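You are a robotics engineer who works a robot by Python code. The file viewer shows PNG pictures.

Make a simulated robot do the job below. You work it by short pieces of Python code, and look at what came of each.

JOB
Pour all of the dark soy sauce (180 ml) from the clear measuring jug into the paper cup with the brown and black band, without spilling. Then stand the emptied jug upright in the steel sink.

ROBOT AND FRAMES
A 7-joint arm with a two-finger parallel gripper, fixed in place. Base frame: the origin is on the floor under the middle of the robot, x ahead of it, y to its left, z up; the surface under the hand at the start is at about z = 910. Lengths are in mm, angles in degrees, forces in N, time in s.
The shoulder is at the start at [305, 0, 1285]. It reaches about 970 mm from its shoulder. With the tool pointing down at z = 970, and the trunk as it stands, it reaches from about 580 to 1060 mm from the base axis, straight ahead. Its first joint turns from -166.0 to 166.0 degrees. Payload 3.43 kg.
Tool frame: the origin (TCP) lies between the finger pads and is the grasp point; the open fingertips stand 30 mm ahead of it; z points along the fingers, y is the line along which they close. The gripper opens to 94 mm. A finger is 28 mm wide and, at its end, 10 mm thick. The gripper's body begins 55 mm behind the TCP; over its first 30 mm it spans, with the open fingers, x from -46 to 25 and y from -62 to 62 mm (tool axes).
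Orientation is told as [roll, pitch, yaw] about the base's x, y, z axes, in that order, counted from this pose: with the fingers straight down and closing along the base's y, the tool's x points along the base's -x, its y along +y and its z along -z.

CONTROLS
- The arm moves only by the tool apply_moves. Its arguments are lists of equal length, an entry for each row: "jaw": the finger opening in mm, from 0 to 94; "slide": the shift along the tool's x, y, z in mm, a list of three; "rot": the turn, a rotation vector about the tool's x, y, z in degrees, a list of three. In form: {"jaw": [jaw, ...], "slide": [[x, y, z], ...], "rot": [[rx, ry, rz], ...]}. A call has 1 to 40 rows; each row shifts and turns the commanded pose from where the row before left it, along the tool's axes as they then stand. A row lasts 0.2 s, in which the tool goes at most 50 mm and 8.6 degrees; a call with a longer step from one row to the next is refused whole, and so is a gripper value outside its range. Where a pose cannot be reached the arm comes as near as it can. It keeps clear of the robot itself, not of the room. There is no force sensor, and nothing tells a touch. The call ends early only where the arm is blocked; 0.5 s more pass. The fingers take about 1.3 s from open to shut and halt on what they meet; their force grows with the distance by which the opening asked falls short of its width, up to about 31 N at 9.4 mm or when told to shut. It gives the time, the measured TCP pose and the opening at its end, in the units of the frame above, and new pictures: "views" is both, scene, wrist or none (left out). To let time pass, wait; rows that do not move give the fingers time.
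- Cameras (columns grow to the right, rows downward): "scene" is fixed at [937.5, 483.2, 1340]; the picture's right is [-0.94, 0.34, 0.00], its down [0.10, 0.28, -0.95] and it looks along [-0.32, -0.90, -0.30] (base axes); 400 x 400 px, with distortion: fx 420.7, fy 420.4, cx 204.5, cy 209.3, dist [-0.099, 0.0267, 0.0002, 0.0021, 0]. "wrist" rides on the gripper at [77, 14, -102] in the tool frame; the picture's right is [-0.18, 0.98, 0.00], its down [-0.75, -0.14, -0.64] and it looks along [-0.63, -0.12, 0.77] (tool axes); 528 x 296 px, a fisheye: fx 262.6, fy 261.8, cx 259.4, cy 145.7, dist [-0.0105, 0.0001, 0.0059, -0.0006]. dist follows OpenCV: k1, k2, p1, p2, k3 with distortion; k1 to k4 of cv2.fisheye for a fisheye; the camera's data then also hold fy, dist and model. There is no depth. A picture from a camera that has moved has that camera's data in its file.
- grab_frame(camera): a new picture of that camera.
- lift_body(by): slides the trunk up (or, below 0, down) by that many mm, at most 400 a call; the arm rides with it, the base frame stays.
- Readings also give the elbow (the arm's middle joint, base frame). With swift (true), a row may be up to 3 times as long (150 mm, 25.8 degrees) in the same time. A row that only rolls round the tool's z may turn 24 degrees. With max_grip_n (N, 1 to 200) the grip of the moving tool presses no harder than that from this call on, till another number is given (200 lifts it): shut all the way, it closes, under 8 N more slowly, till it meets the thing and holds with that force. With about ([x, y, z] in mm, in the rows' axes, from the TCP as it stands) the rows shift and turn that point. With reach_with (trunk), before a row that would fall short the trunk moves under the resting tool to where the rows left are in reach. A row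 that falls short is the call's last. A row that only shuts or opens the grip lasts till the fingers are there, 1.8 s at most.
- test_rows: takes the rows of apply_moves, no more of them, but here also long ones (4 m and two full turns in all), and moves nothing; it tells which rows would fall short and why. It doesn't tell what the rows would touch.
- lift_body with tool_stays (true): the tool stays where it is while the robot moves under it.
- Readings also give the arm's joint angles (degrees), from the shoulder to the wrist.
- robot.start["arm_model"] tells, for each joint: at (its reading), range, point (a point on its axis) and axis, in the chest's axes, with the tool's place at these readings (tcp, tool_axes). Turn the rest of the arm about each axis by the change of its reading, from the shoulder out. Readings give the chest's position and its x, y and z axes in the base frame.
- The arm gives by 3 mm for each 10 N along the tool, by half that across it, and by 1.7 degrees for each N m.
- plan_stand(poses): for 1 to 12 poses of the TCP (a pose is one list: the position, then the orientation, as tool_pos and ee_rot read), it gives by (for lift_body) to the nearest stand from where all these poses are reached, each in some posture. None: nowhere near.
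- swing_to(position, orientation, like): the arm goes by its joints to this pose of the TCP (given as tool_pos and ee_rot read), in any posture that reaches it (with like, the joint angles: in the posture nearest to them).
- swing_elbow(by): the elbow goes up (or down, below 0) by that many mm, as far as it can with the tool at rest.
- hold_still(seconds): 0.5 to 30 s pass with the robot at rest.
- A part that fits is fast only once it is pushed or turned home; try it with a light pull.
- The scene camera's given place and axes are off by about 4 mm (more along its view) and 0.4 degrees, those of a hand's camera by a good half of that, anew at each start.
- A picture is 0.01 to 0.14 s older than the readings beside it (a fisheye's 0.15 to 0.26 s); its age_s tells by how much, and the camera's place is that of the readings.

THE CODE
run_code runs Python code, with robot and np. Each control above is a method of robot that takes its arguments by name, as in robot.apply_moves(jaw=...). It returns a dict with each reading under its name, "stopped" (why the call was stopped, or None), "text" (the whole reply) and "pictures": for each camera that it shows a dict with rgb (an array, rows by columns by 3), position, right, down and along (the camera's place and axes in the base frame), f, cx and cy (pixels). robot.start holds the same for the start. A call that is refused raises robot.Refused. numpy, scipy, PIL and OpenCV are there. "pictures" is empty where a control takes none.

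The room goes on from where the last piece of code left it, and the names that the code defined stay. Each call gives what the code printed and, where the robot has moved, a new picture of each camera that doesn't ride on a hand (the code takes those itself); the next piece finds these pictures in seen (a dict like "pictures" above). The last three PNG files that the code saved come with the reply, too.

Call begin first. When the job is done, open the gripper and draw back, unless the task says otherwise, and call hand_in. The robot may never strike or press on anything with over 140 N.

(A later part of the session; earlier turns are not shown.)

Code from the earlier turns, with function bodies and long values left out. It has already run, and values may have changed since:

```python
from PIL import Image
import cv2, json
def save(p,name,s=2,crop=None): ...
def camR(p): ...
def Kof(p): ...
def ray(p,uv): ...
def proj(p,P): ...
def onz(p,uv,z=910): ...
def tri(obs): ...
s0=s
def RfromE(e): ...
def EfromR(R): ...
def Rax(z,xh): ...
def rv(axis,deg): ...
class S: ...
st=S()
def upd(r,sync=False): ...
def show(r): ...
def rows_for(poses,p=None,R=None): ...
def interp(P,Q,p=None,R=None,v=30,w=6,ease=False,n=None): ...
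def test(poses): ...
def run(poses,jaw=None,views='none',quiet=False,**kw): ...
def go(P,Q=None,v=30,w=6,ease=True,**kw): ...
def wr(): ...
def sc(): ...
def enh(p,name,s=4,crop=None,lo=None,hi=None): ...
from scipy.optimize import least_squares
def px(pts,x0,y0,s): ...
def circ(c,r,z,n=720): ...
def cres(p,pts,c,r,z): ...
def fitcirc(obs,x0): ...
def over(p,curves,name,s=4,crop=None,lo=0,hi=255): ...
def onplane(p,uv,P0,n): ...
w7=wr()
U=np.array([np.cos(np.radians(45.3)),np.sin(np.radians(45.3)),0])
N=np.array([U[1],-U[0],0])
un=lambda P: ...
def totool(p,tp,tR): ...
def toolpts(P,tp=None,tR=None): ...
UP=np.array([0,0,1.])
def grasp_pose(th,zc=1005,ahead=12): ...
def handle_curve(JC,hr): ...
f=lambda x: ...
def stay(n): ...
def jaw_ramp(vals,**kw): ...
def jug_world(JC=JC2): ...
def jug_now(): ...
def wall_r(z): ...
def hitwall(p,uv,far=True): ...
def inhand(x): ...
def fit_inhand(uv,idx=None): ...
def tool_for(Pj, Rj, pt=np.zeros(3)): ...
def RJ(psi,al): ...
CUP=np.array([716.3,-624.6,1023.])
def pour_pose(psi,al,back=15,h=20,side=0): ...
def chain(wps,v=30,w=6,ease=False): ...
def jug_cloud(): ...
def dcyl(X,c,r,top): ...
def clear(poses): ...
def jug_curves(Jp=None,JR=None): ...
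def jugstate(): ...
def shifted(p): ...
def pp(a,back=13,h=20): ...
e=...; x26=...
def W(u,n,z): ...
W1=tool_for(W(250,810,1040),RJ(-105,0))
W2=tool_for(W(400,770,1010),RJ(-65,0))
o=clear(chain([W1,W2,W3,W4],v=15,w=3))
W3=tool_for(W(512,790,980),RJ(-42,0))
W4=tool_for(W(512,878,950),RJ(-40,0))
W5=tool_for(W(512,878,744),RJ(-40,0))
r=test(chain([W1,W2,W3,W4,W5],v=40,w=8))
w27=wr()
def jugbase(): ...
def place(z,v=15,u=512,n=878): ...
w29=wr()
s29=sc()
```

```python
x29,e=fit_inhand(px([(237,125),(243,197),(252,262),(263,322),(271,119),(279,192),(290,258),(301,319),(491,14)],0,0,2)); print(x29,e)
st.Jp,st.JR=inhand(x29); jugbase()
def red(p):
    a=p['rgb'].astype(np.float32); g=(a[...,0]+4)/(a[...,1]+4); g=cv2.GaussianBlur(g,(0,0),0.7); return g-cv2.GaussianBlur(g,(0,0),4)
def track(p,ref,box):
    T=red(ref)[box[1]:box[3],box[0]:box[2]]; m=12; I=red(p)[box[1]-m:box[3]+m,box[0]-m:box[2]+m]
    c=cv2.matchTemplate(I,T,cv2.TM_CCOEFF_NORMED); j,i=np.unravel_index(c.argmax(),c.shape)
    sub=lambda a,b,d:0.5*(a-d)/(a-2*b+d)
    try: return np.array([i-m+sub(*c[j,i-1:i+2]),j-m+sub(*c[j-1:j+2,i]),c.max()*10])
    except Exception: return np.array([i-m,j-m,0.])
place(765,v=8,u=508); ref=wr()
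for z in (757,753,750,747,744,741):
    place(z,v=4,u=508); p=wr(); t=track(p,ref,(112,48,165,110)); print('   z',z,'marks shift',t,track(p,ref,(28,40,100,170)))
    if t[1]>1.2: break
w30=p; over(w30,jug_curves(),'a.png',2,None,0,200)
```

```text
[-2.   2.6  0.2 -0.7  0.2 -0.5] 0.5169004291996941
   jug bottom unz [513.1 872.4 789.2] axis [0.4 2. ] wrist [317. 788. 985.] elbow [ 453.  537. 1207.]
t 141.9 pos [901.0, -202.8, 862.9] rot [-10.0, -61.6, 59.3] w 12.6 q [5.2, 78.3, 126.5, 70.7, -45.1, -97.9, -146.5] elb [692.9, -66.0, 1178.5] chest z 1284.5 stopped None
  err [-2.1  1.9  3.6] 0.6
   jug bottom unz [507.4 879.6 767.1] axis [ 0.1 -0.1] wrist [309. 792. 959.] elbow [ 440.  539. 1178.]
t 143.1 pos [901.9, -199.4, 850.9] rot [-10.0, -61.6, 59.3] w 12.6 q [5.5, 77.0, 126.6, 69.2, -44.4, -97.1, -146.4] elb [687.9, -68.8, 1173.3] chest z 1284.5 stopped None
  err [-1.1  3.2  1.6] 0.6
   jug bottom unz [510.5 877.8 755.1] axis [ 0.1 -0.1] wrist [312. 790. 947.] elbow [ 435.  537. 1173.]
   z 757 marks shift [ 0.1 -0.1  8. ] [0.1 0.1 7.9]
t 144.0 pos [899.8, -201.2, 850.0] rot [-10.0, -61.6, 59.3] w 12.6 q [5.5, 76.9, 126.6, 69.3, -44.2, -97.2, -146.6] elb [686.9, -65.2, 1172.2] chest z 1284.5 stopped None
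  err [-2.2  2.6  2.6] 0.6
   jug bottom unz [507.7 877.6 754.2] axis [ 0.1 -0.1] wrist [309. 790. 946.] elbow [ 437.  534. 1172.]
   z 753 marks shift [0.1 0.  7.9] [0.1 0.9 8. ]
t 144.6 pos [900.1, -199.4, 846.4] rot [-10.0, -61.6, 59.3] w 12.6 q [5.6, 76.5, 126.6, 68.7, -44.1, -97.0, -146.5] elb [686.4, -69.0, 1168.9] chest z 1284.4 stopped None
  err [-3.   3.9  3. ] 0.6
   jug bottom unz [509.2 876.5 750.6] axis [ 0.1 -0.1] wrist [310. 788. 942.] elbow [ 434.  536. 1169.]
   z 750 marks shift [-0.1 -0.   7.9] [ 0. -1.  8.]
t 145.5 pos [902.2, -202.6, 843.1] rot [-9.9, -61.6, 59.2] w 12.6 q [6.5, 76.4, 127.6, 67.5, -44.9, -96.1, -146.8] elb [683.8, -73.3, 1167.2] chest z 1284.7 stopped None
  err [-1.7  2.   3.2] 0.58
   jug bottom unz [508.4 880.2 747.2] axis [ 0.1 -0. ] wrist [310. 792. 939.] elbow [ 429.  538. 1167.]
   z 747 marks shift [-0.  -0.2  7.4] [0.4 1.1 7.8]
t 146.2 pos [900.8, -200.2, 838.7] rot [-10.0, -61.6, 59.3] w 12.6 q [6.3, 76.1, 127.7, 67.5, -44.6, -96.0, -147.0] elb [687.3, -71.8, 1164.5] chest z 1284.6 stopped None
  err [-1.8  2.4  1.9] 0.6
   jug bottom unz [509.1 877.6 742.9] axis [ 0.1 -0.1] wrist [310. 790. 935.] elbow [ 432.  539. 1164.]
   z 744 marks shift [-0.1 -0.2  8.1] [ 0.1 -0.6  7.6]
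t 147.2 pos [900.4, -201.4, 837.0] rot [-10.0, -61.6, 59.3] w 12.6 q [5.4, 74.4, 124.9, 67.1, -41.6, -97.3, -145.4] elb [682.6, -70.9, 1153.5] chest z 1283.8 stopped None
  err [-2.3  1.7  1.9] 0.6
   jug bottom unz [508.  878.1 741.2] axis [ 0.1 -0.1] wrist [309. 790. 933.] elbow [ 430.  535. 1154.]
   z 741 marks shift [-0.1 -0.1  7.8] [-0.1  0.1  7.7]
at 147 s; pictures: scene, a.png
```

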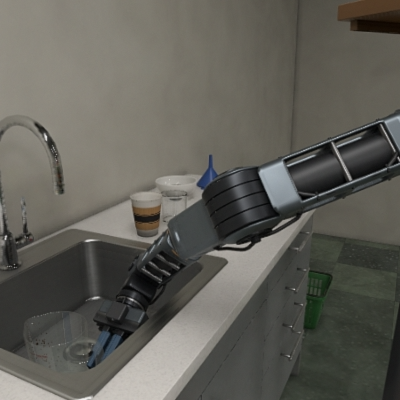

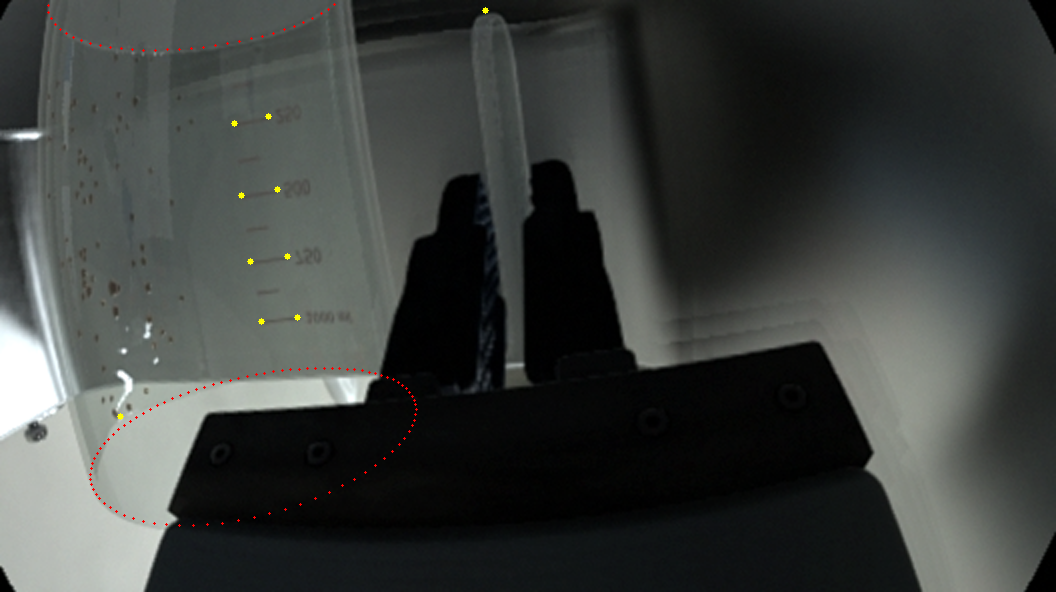

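```python
for i in range(5):
    run(interp(st.p-UP*2,st.R,n=2)+[(st.p-UP*2,st.R)]); jugbase(); p=wr(); t=track(p,ref,(112,48,165,110)); print('   marks shift',t)
    if abs(t[1])>0.8 or abs(t[0])>0.8 or (st.mp-st.p)[2]>5: break
w30=p; over(w30,jug_curves(),'a.png',2,None,0,160)
over(shifted(sc()),[],'c.png',5,(0,240,200,400),0,170)
```

```text
t 148.0 pos [900.2, -202.9, 836.8] rot [-10.7, -61.8, 59.8] w 12.6 q [5.5, 74.3, 124.8, 67.0, -41.3, -97.3, -145.7] elb [680.2, -69.9, 1152.2] chest z 1283.9 stopped None
  err [-2.5  0.2  3.7] 0.63
   jug bottom unz [507.1 879.5 741.5] axis [-0.2 -0.4] wrist [308. 790. 932.] elbow [ 429.  533. 1152.]
   marks shift [-0.   0.1  7.8]
t 148.7 pos [901.0, -200.9, 836.1] rot [-11.0, -61.7, 60.1] w 12.6 q [5.4, 74.2, 124.9, 67.1, -41.2, -97.3, -145.8] elb [679.9, -68.6, 1156.1] chest z 1283.9 stopped None
  err [-1.7  2.2  5. ] 0.74
   jug bottom unz [509.  879.  741.1] axis [-0.1 -0.5] wrist [310. 789. 932.] elbow [ 429.  532. 1156.]
   marks shift [-0.2  0.3  7.7]
at 149 s; pictures: scene, a.png, c.png
```

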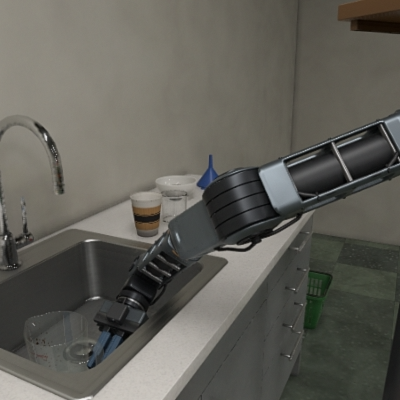

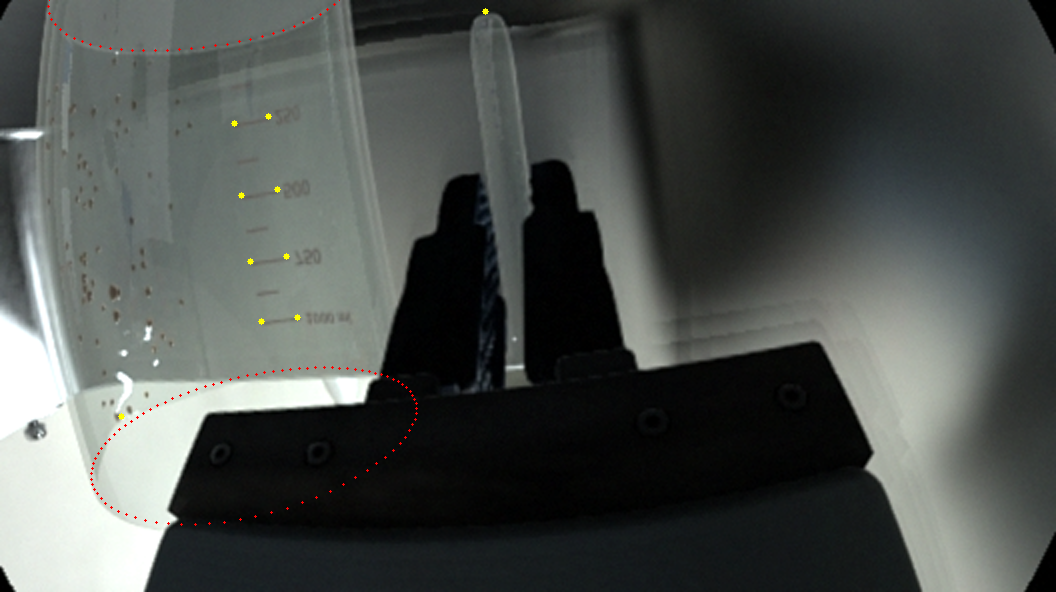

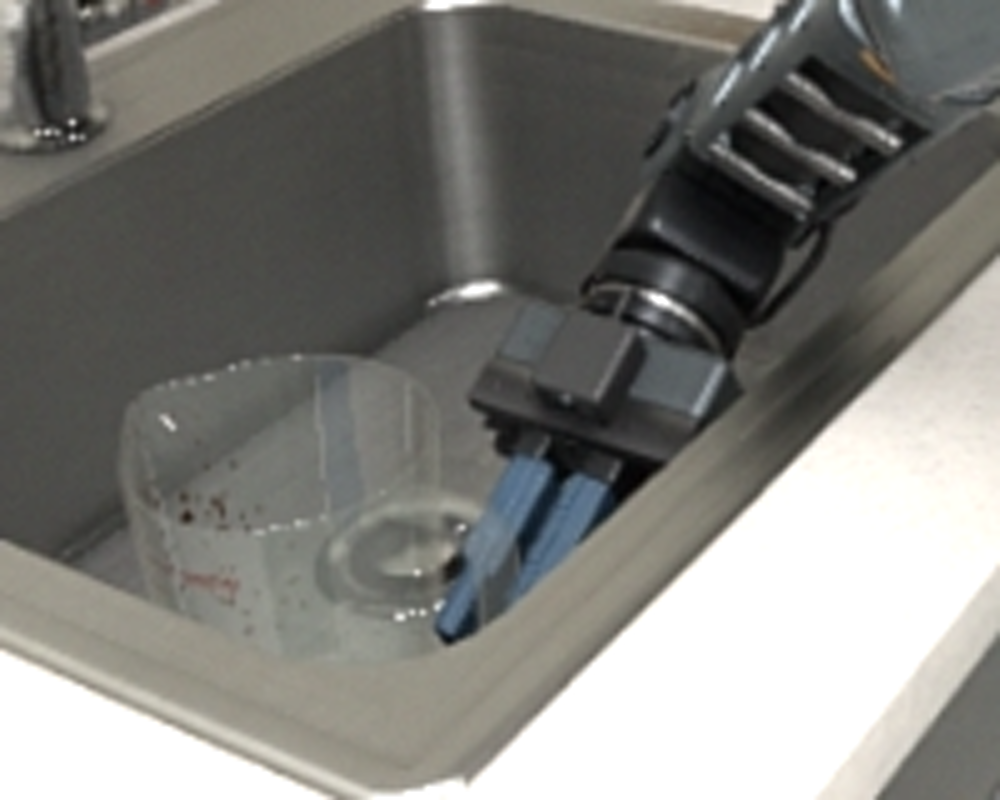

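```python
run(interp(st.p+UP*1.5,st.R,n=2))
jaw_ramp([8,13,17,21,25,30,30,30])
r=robot.hold_still(seconds=1.5); upd(r); show(r)
w31=wr(); print(track(w31,ref,(112,48,165,110)))
over(w31,jug_curves(),'a.png',2,None,0,160)
JW=(st.mp+st.mR@st.Jp, st.mR@st.JR)
```

```text
t 149.4 pos [901.0, -200.4, 836.0] rot [-10.8, -61.6, 59.8] w 12.6 q [5.3, 74.3, 124.9, 67.3, -41.2, -97.3, -145.8] elb [681.1, -68.3, 1153.0] chest z 1283.8 stopped None
  err [-1.7  2.7  3.4] 0.6
t 152.4 pos [901.4, -200.1, 833.3] rot [-10.0, -61.9, 59.0] w 29.7 q [5.5, 74.0, 124.9, 66.7, -41.1, -97.2, -145.3] elb [680.4, -69.9, 1152.2] chest z 1283.8 stopped None
t 153.9 pos [901.4, -200.1, 833.4] rot [-10.0, -61.9, 59.0] w 29.7 q [5.5, 74.0, 124.9, 66.7, -41.1, -97.2, -145.3] elb [680.4, -69.9, 1152.2] chest z 1283.8 stopped None
[-2.7  3.2  7.9]
at 154 s; pictures: scene, a.png
```

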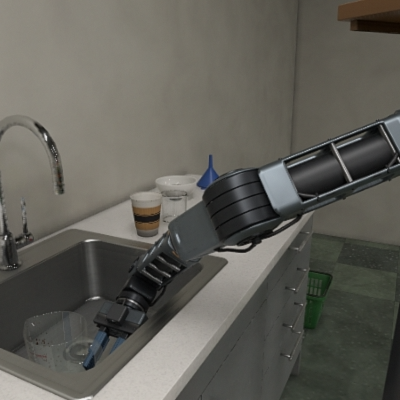

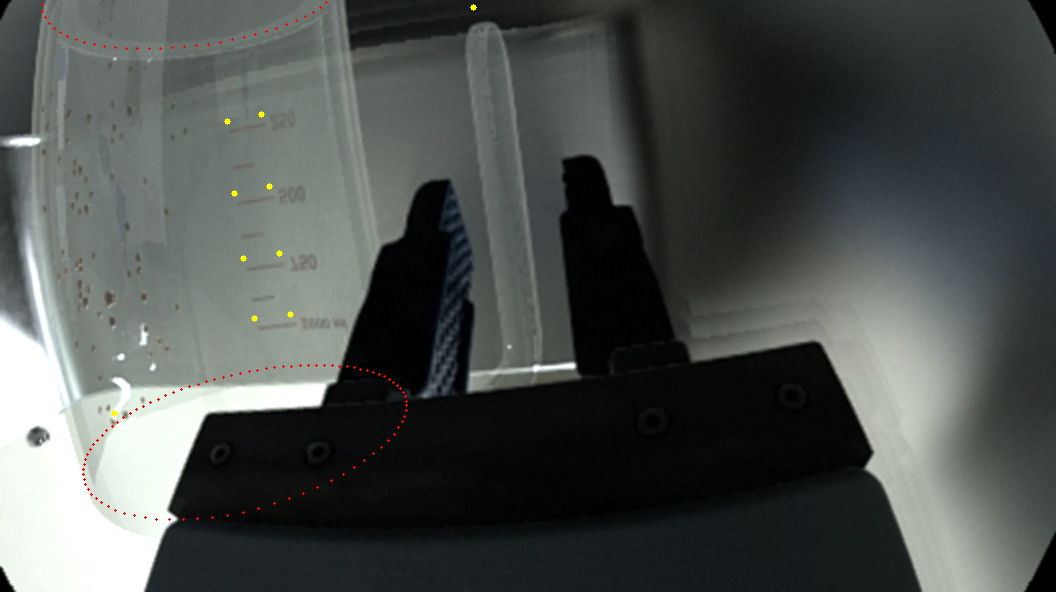

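```python
go(st.p-st.R[:,2]*70,v=10)
w32=wr(); over(w32,[],'a.png',2,None,0,180)
print(un(st.mp),un(st.mp-205*st.mR[:,2]))
ps=interp(st.p+UP*190-N*30,st.R,v=25,ease=True); r=test(ps)
assert 'every row' in r['text']
run(ps); print(un(st.mp),un(st.mp-205*st.mR[:,2]))
```

```text
t 156.3 pos [859.6, -245.1, 867.8] rot [-10.0, -61.9, 59.0] w 29.7 q [8.3, 76.0, 121.6, 72.9, -43.7, -105.0, -147.7] elb [682.7, -88.2, 1167.3] chest z 1283.8 stopped None
  err [-1.2  3.6  2.5] 0.36
[430. 783. 868.] [249. 791. 963.]
every row is in reach
t 159.4 pos [837.6, -224.9, 1057.2] rot [-10.0, -61.9, 59.0] w 29.7 q [2.5, 100.7, 120.9, 97.9, -62.9, -111.1, -152.2] elb [703.1, -52.1, 1336.4] chest z 1282.8 stopped None
  err [-1.9  2.7  1.9] 0.36
[ 429.  754. 1057.] [ 248.  761. 1152.]
at 159 s; pictures: scene, a.png
```

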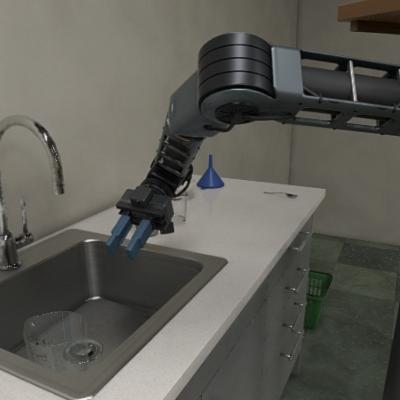

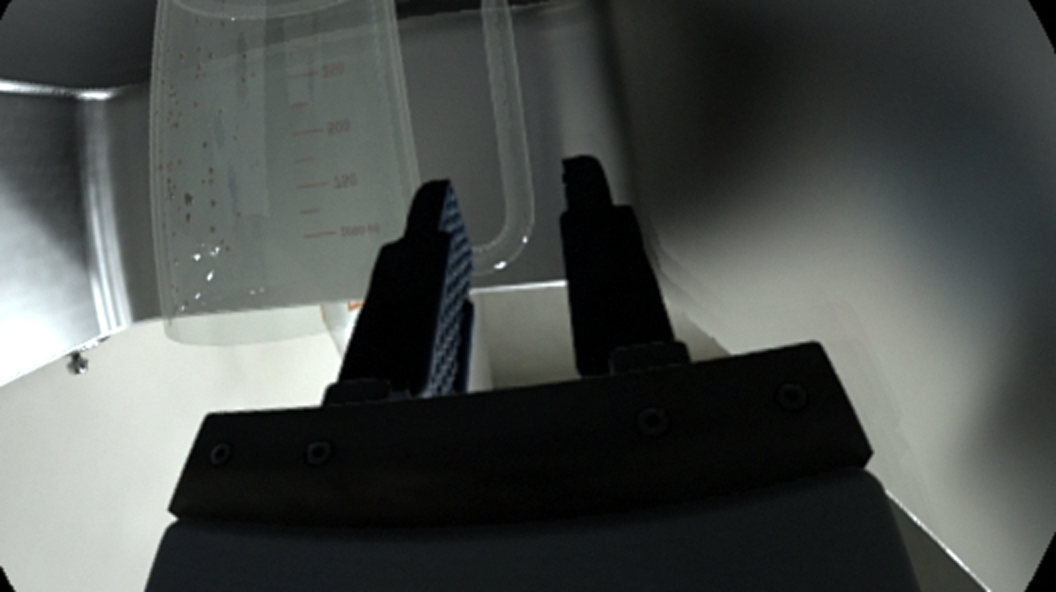

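```python
a=(W(400,740,1130),RfromE([0,0,0])); b=(np.array([640,-480,1190.]),RfromE([0,0,-40])); c=(np.array([680,-600,1160.]),RfromE([0,0,-70]))
r=test(chain([a,b,c],v=40,w=8)); assert 'every row' in r['text']
go(*a,v=30,w=6,jaw=94); robot.hold_still(seconds=0.5)
w33=wr(); over(w33,[C@JW[1].T+JW[0] for C in (circ([0,0],59.6,147,60),circ([0,0],51,3,40))],'a.png',2,None,0,220)
go(*b,v=40,w=7); go(*c,v=35,w=7); robot.hold_still(seconds=0.5)
w34=wr(); save(w34,'w.png',2)
over(w34,[circ(CUP,45.6,1022.5,90)],'b.png',6,(200,0,380,150),0,220)
```

```text
every row is in reach
t 163.8 pos [804.3, -233.7, 1131.6] rot [-0.1, 0.0, 0.4] w 94.0 q [-21.2, 99.8, 91.6, 99.6, -99.2, -86.7, -78.4] elb [688.7, 105.1, 1350.4] chest z 1284.0 stopped None
  err [-3.   2.5  1.6] 0.41
t 167.2 pos [639.4, -479.4, 1191.7] rot [0.2, 0.0, -39.2] w 94.0 q [12.6, 103.7, 88.3, 89.7, -103.5, -91.7, -63.5] elb [680.3, -123.3, 1378.7] chest z 1281.9 stopped None
  err [-0.6  0.6  1.7] 0.82
t 169.8 pos [681.6, -600.7, 1160.8] rot [0.1, 0.1, -69.4] w 94.0 q [32.5, 97.8, 90.5, 54.2, -96.4, -94.1, -17.5] elb [621.5, -244.2, 1338.1] chest z 1284.4 stopped None
  err [ 1.6 -0.7  0.8] 0.62
at 170 s; pictures: scene, a.png, w.png, b.png
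```

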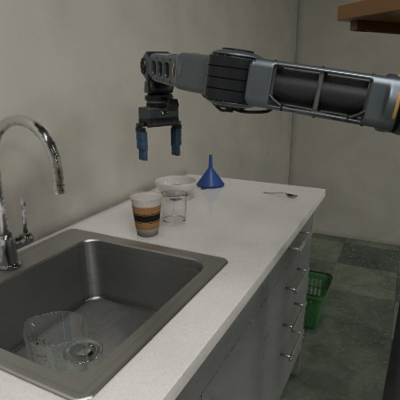

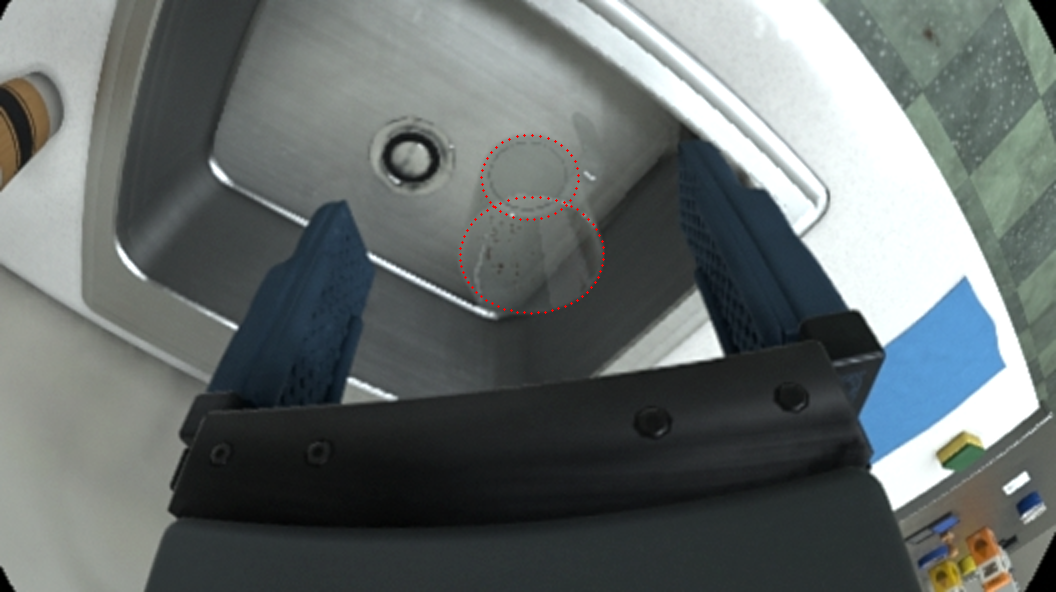

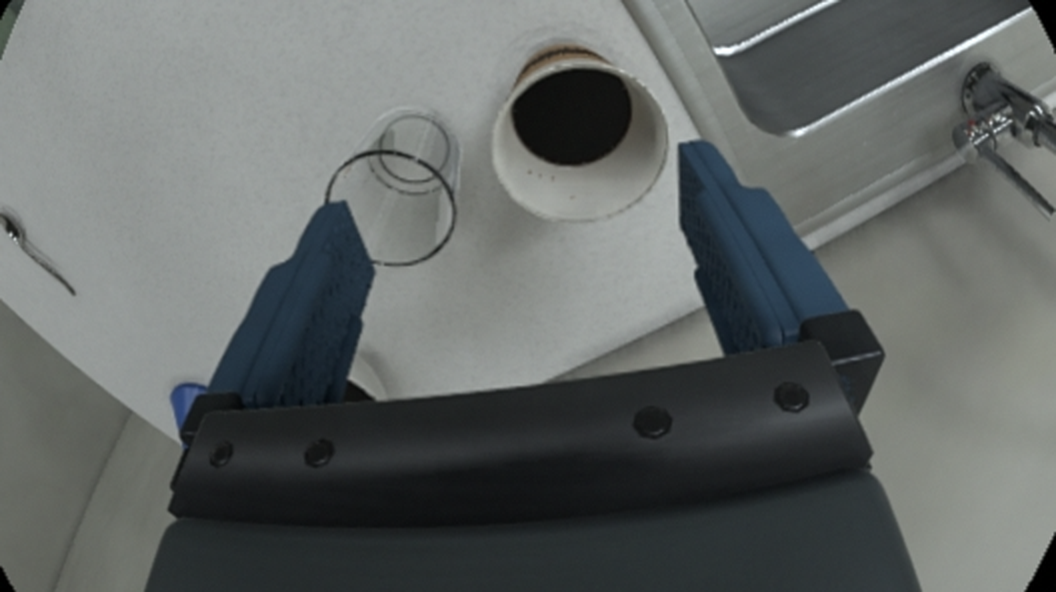

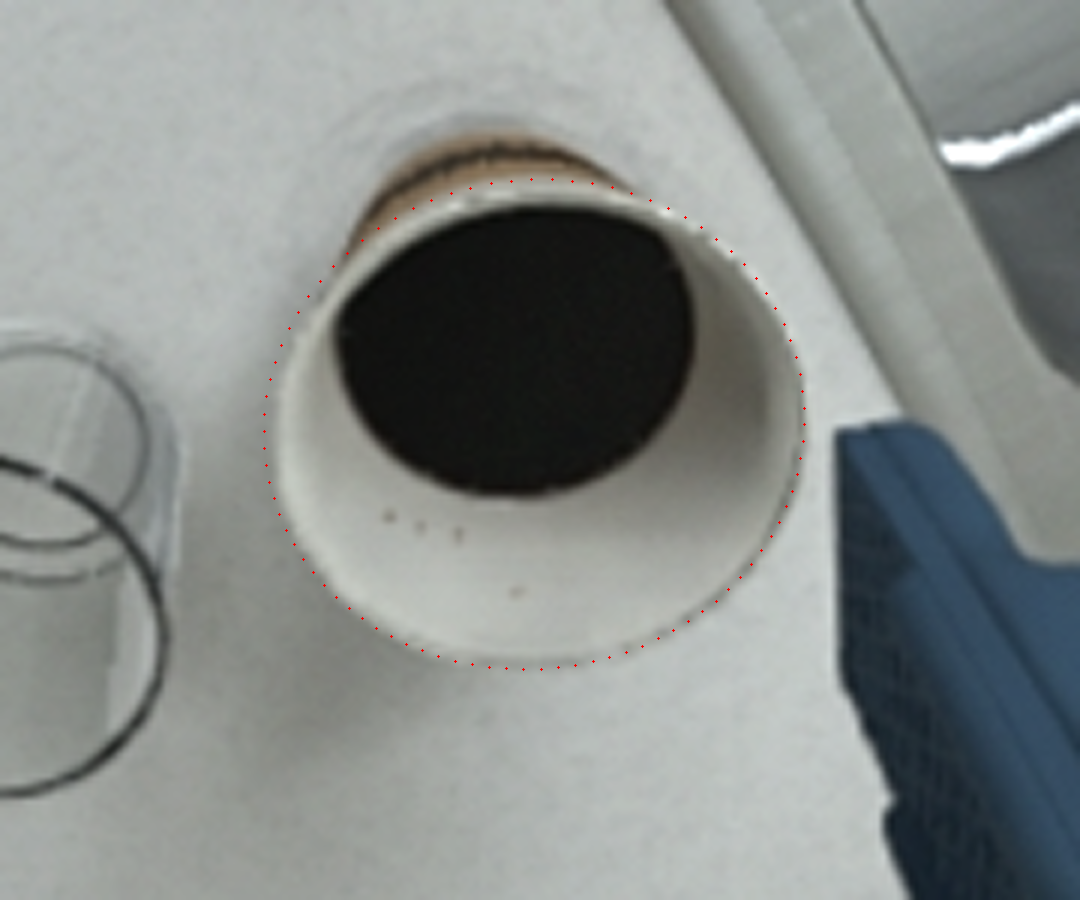

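```python
pts=px([(335,335),(365,420),(430,478),(515,497),(600,475),(670,410),(695,330),(675,250)],200,0,6)
r=least_squares(lambda x:cres(w34,pts,CUP[:2]+x[2:],x[0],x[1])+list(x[2:]*3),[36,970,0,0]); print(r.x,r.fun)
rl,zl=r.x[:2]
for zb in (914,919):
    rb=28.8; print('floor',zb,'ml',np.pi*(zl-zb)/3*(rl*rl+rl*rb+rb*rb)/1000)
go([520,-380,1250],RfromE([0,0,-30]),v=40,w=7)
r=robot.hold_still(seconds=2); show(r)
sf=sc(); Image.fromarray(np.hstack([over(s0,[],None,2,(0,100,340,400)),over(sf,[],None,2,(0,100,340,400))])).save('c.png')
save(wr(),'w.png',2)
```

```text
[ 35.3 972.2   0.3   0.1] [-0.6 -1.  -0.3  0.1  0.2  0.3  0.6  0.7  0.8  0.4]
floor 914 ml 188.14659268145016
floor 919 ml 171.97263993957716
t 173.6 pos [519.5, -381.0, 1251.1] rot [0.0, 0.1, -29.8] w 94.0 q [3.7, 108.8, 76.3, 116.3, -112.9, -93.3, -93.2] elb [678.4, -62.2, 1421.5] chest z 1281.7 stopped None
  err [-0.5 -1.   1.1] 0.22
t 175.6 pos [518.1, -380.7, 1250.8] rot [0.0, 0.1, -29.8] w 94.0 q [3.7, 108.8, 76.4, 116.5, -112.9, -93.2, -93.3] elb [678.4, -62.2, 1421.5] chest z 1281.7 stopped None
at 176 s; pictures: scene, c.png, w.png
```

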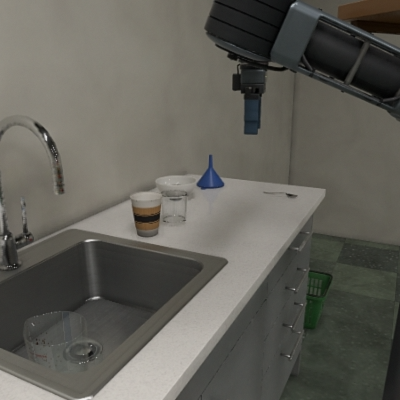

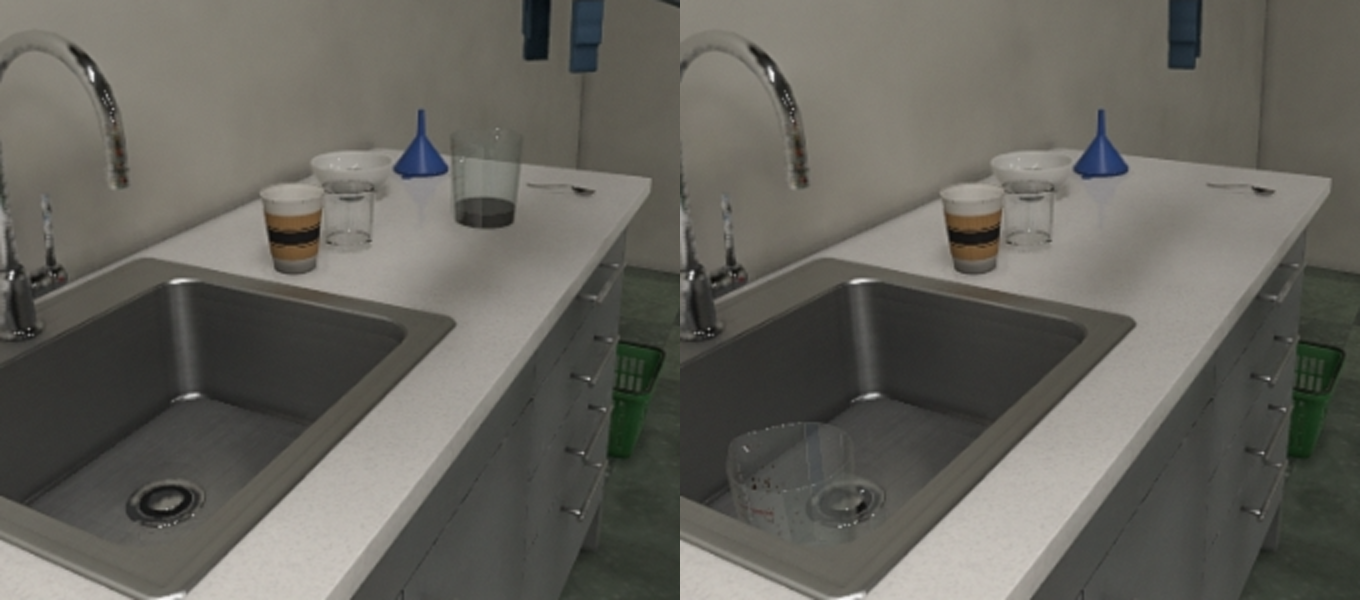

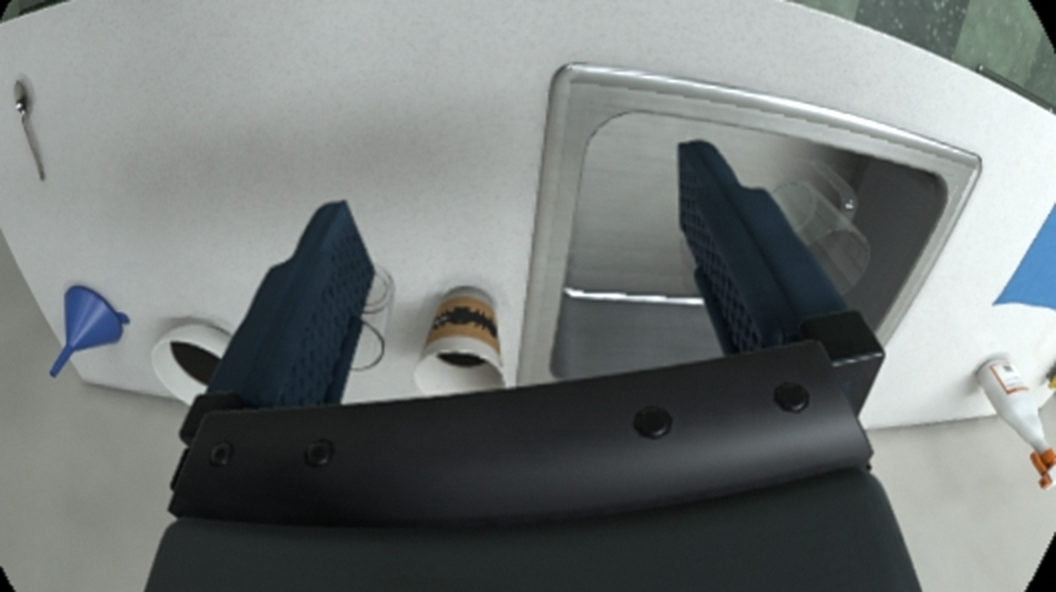

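Request:
hand_in()

```text
Handed in.
```

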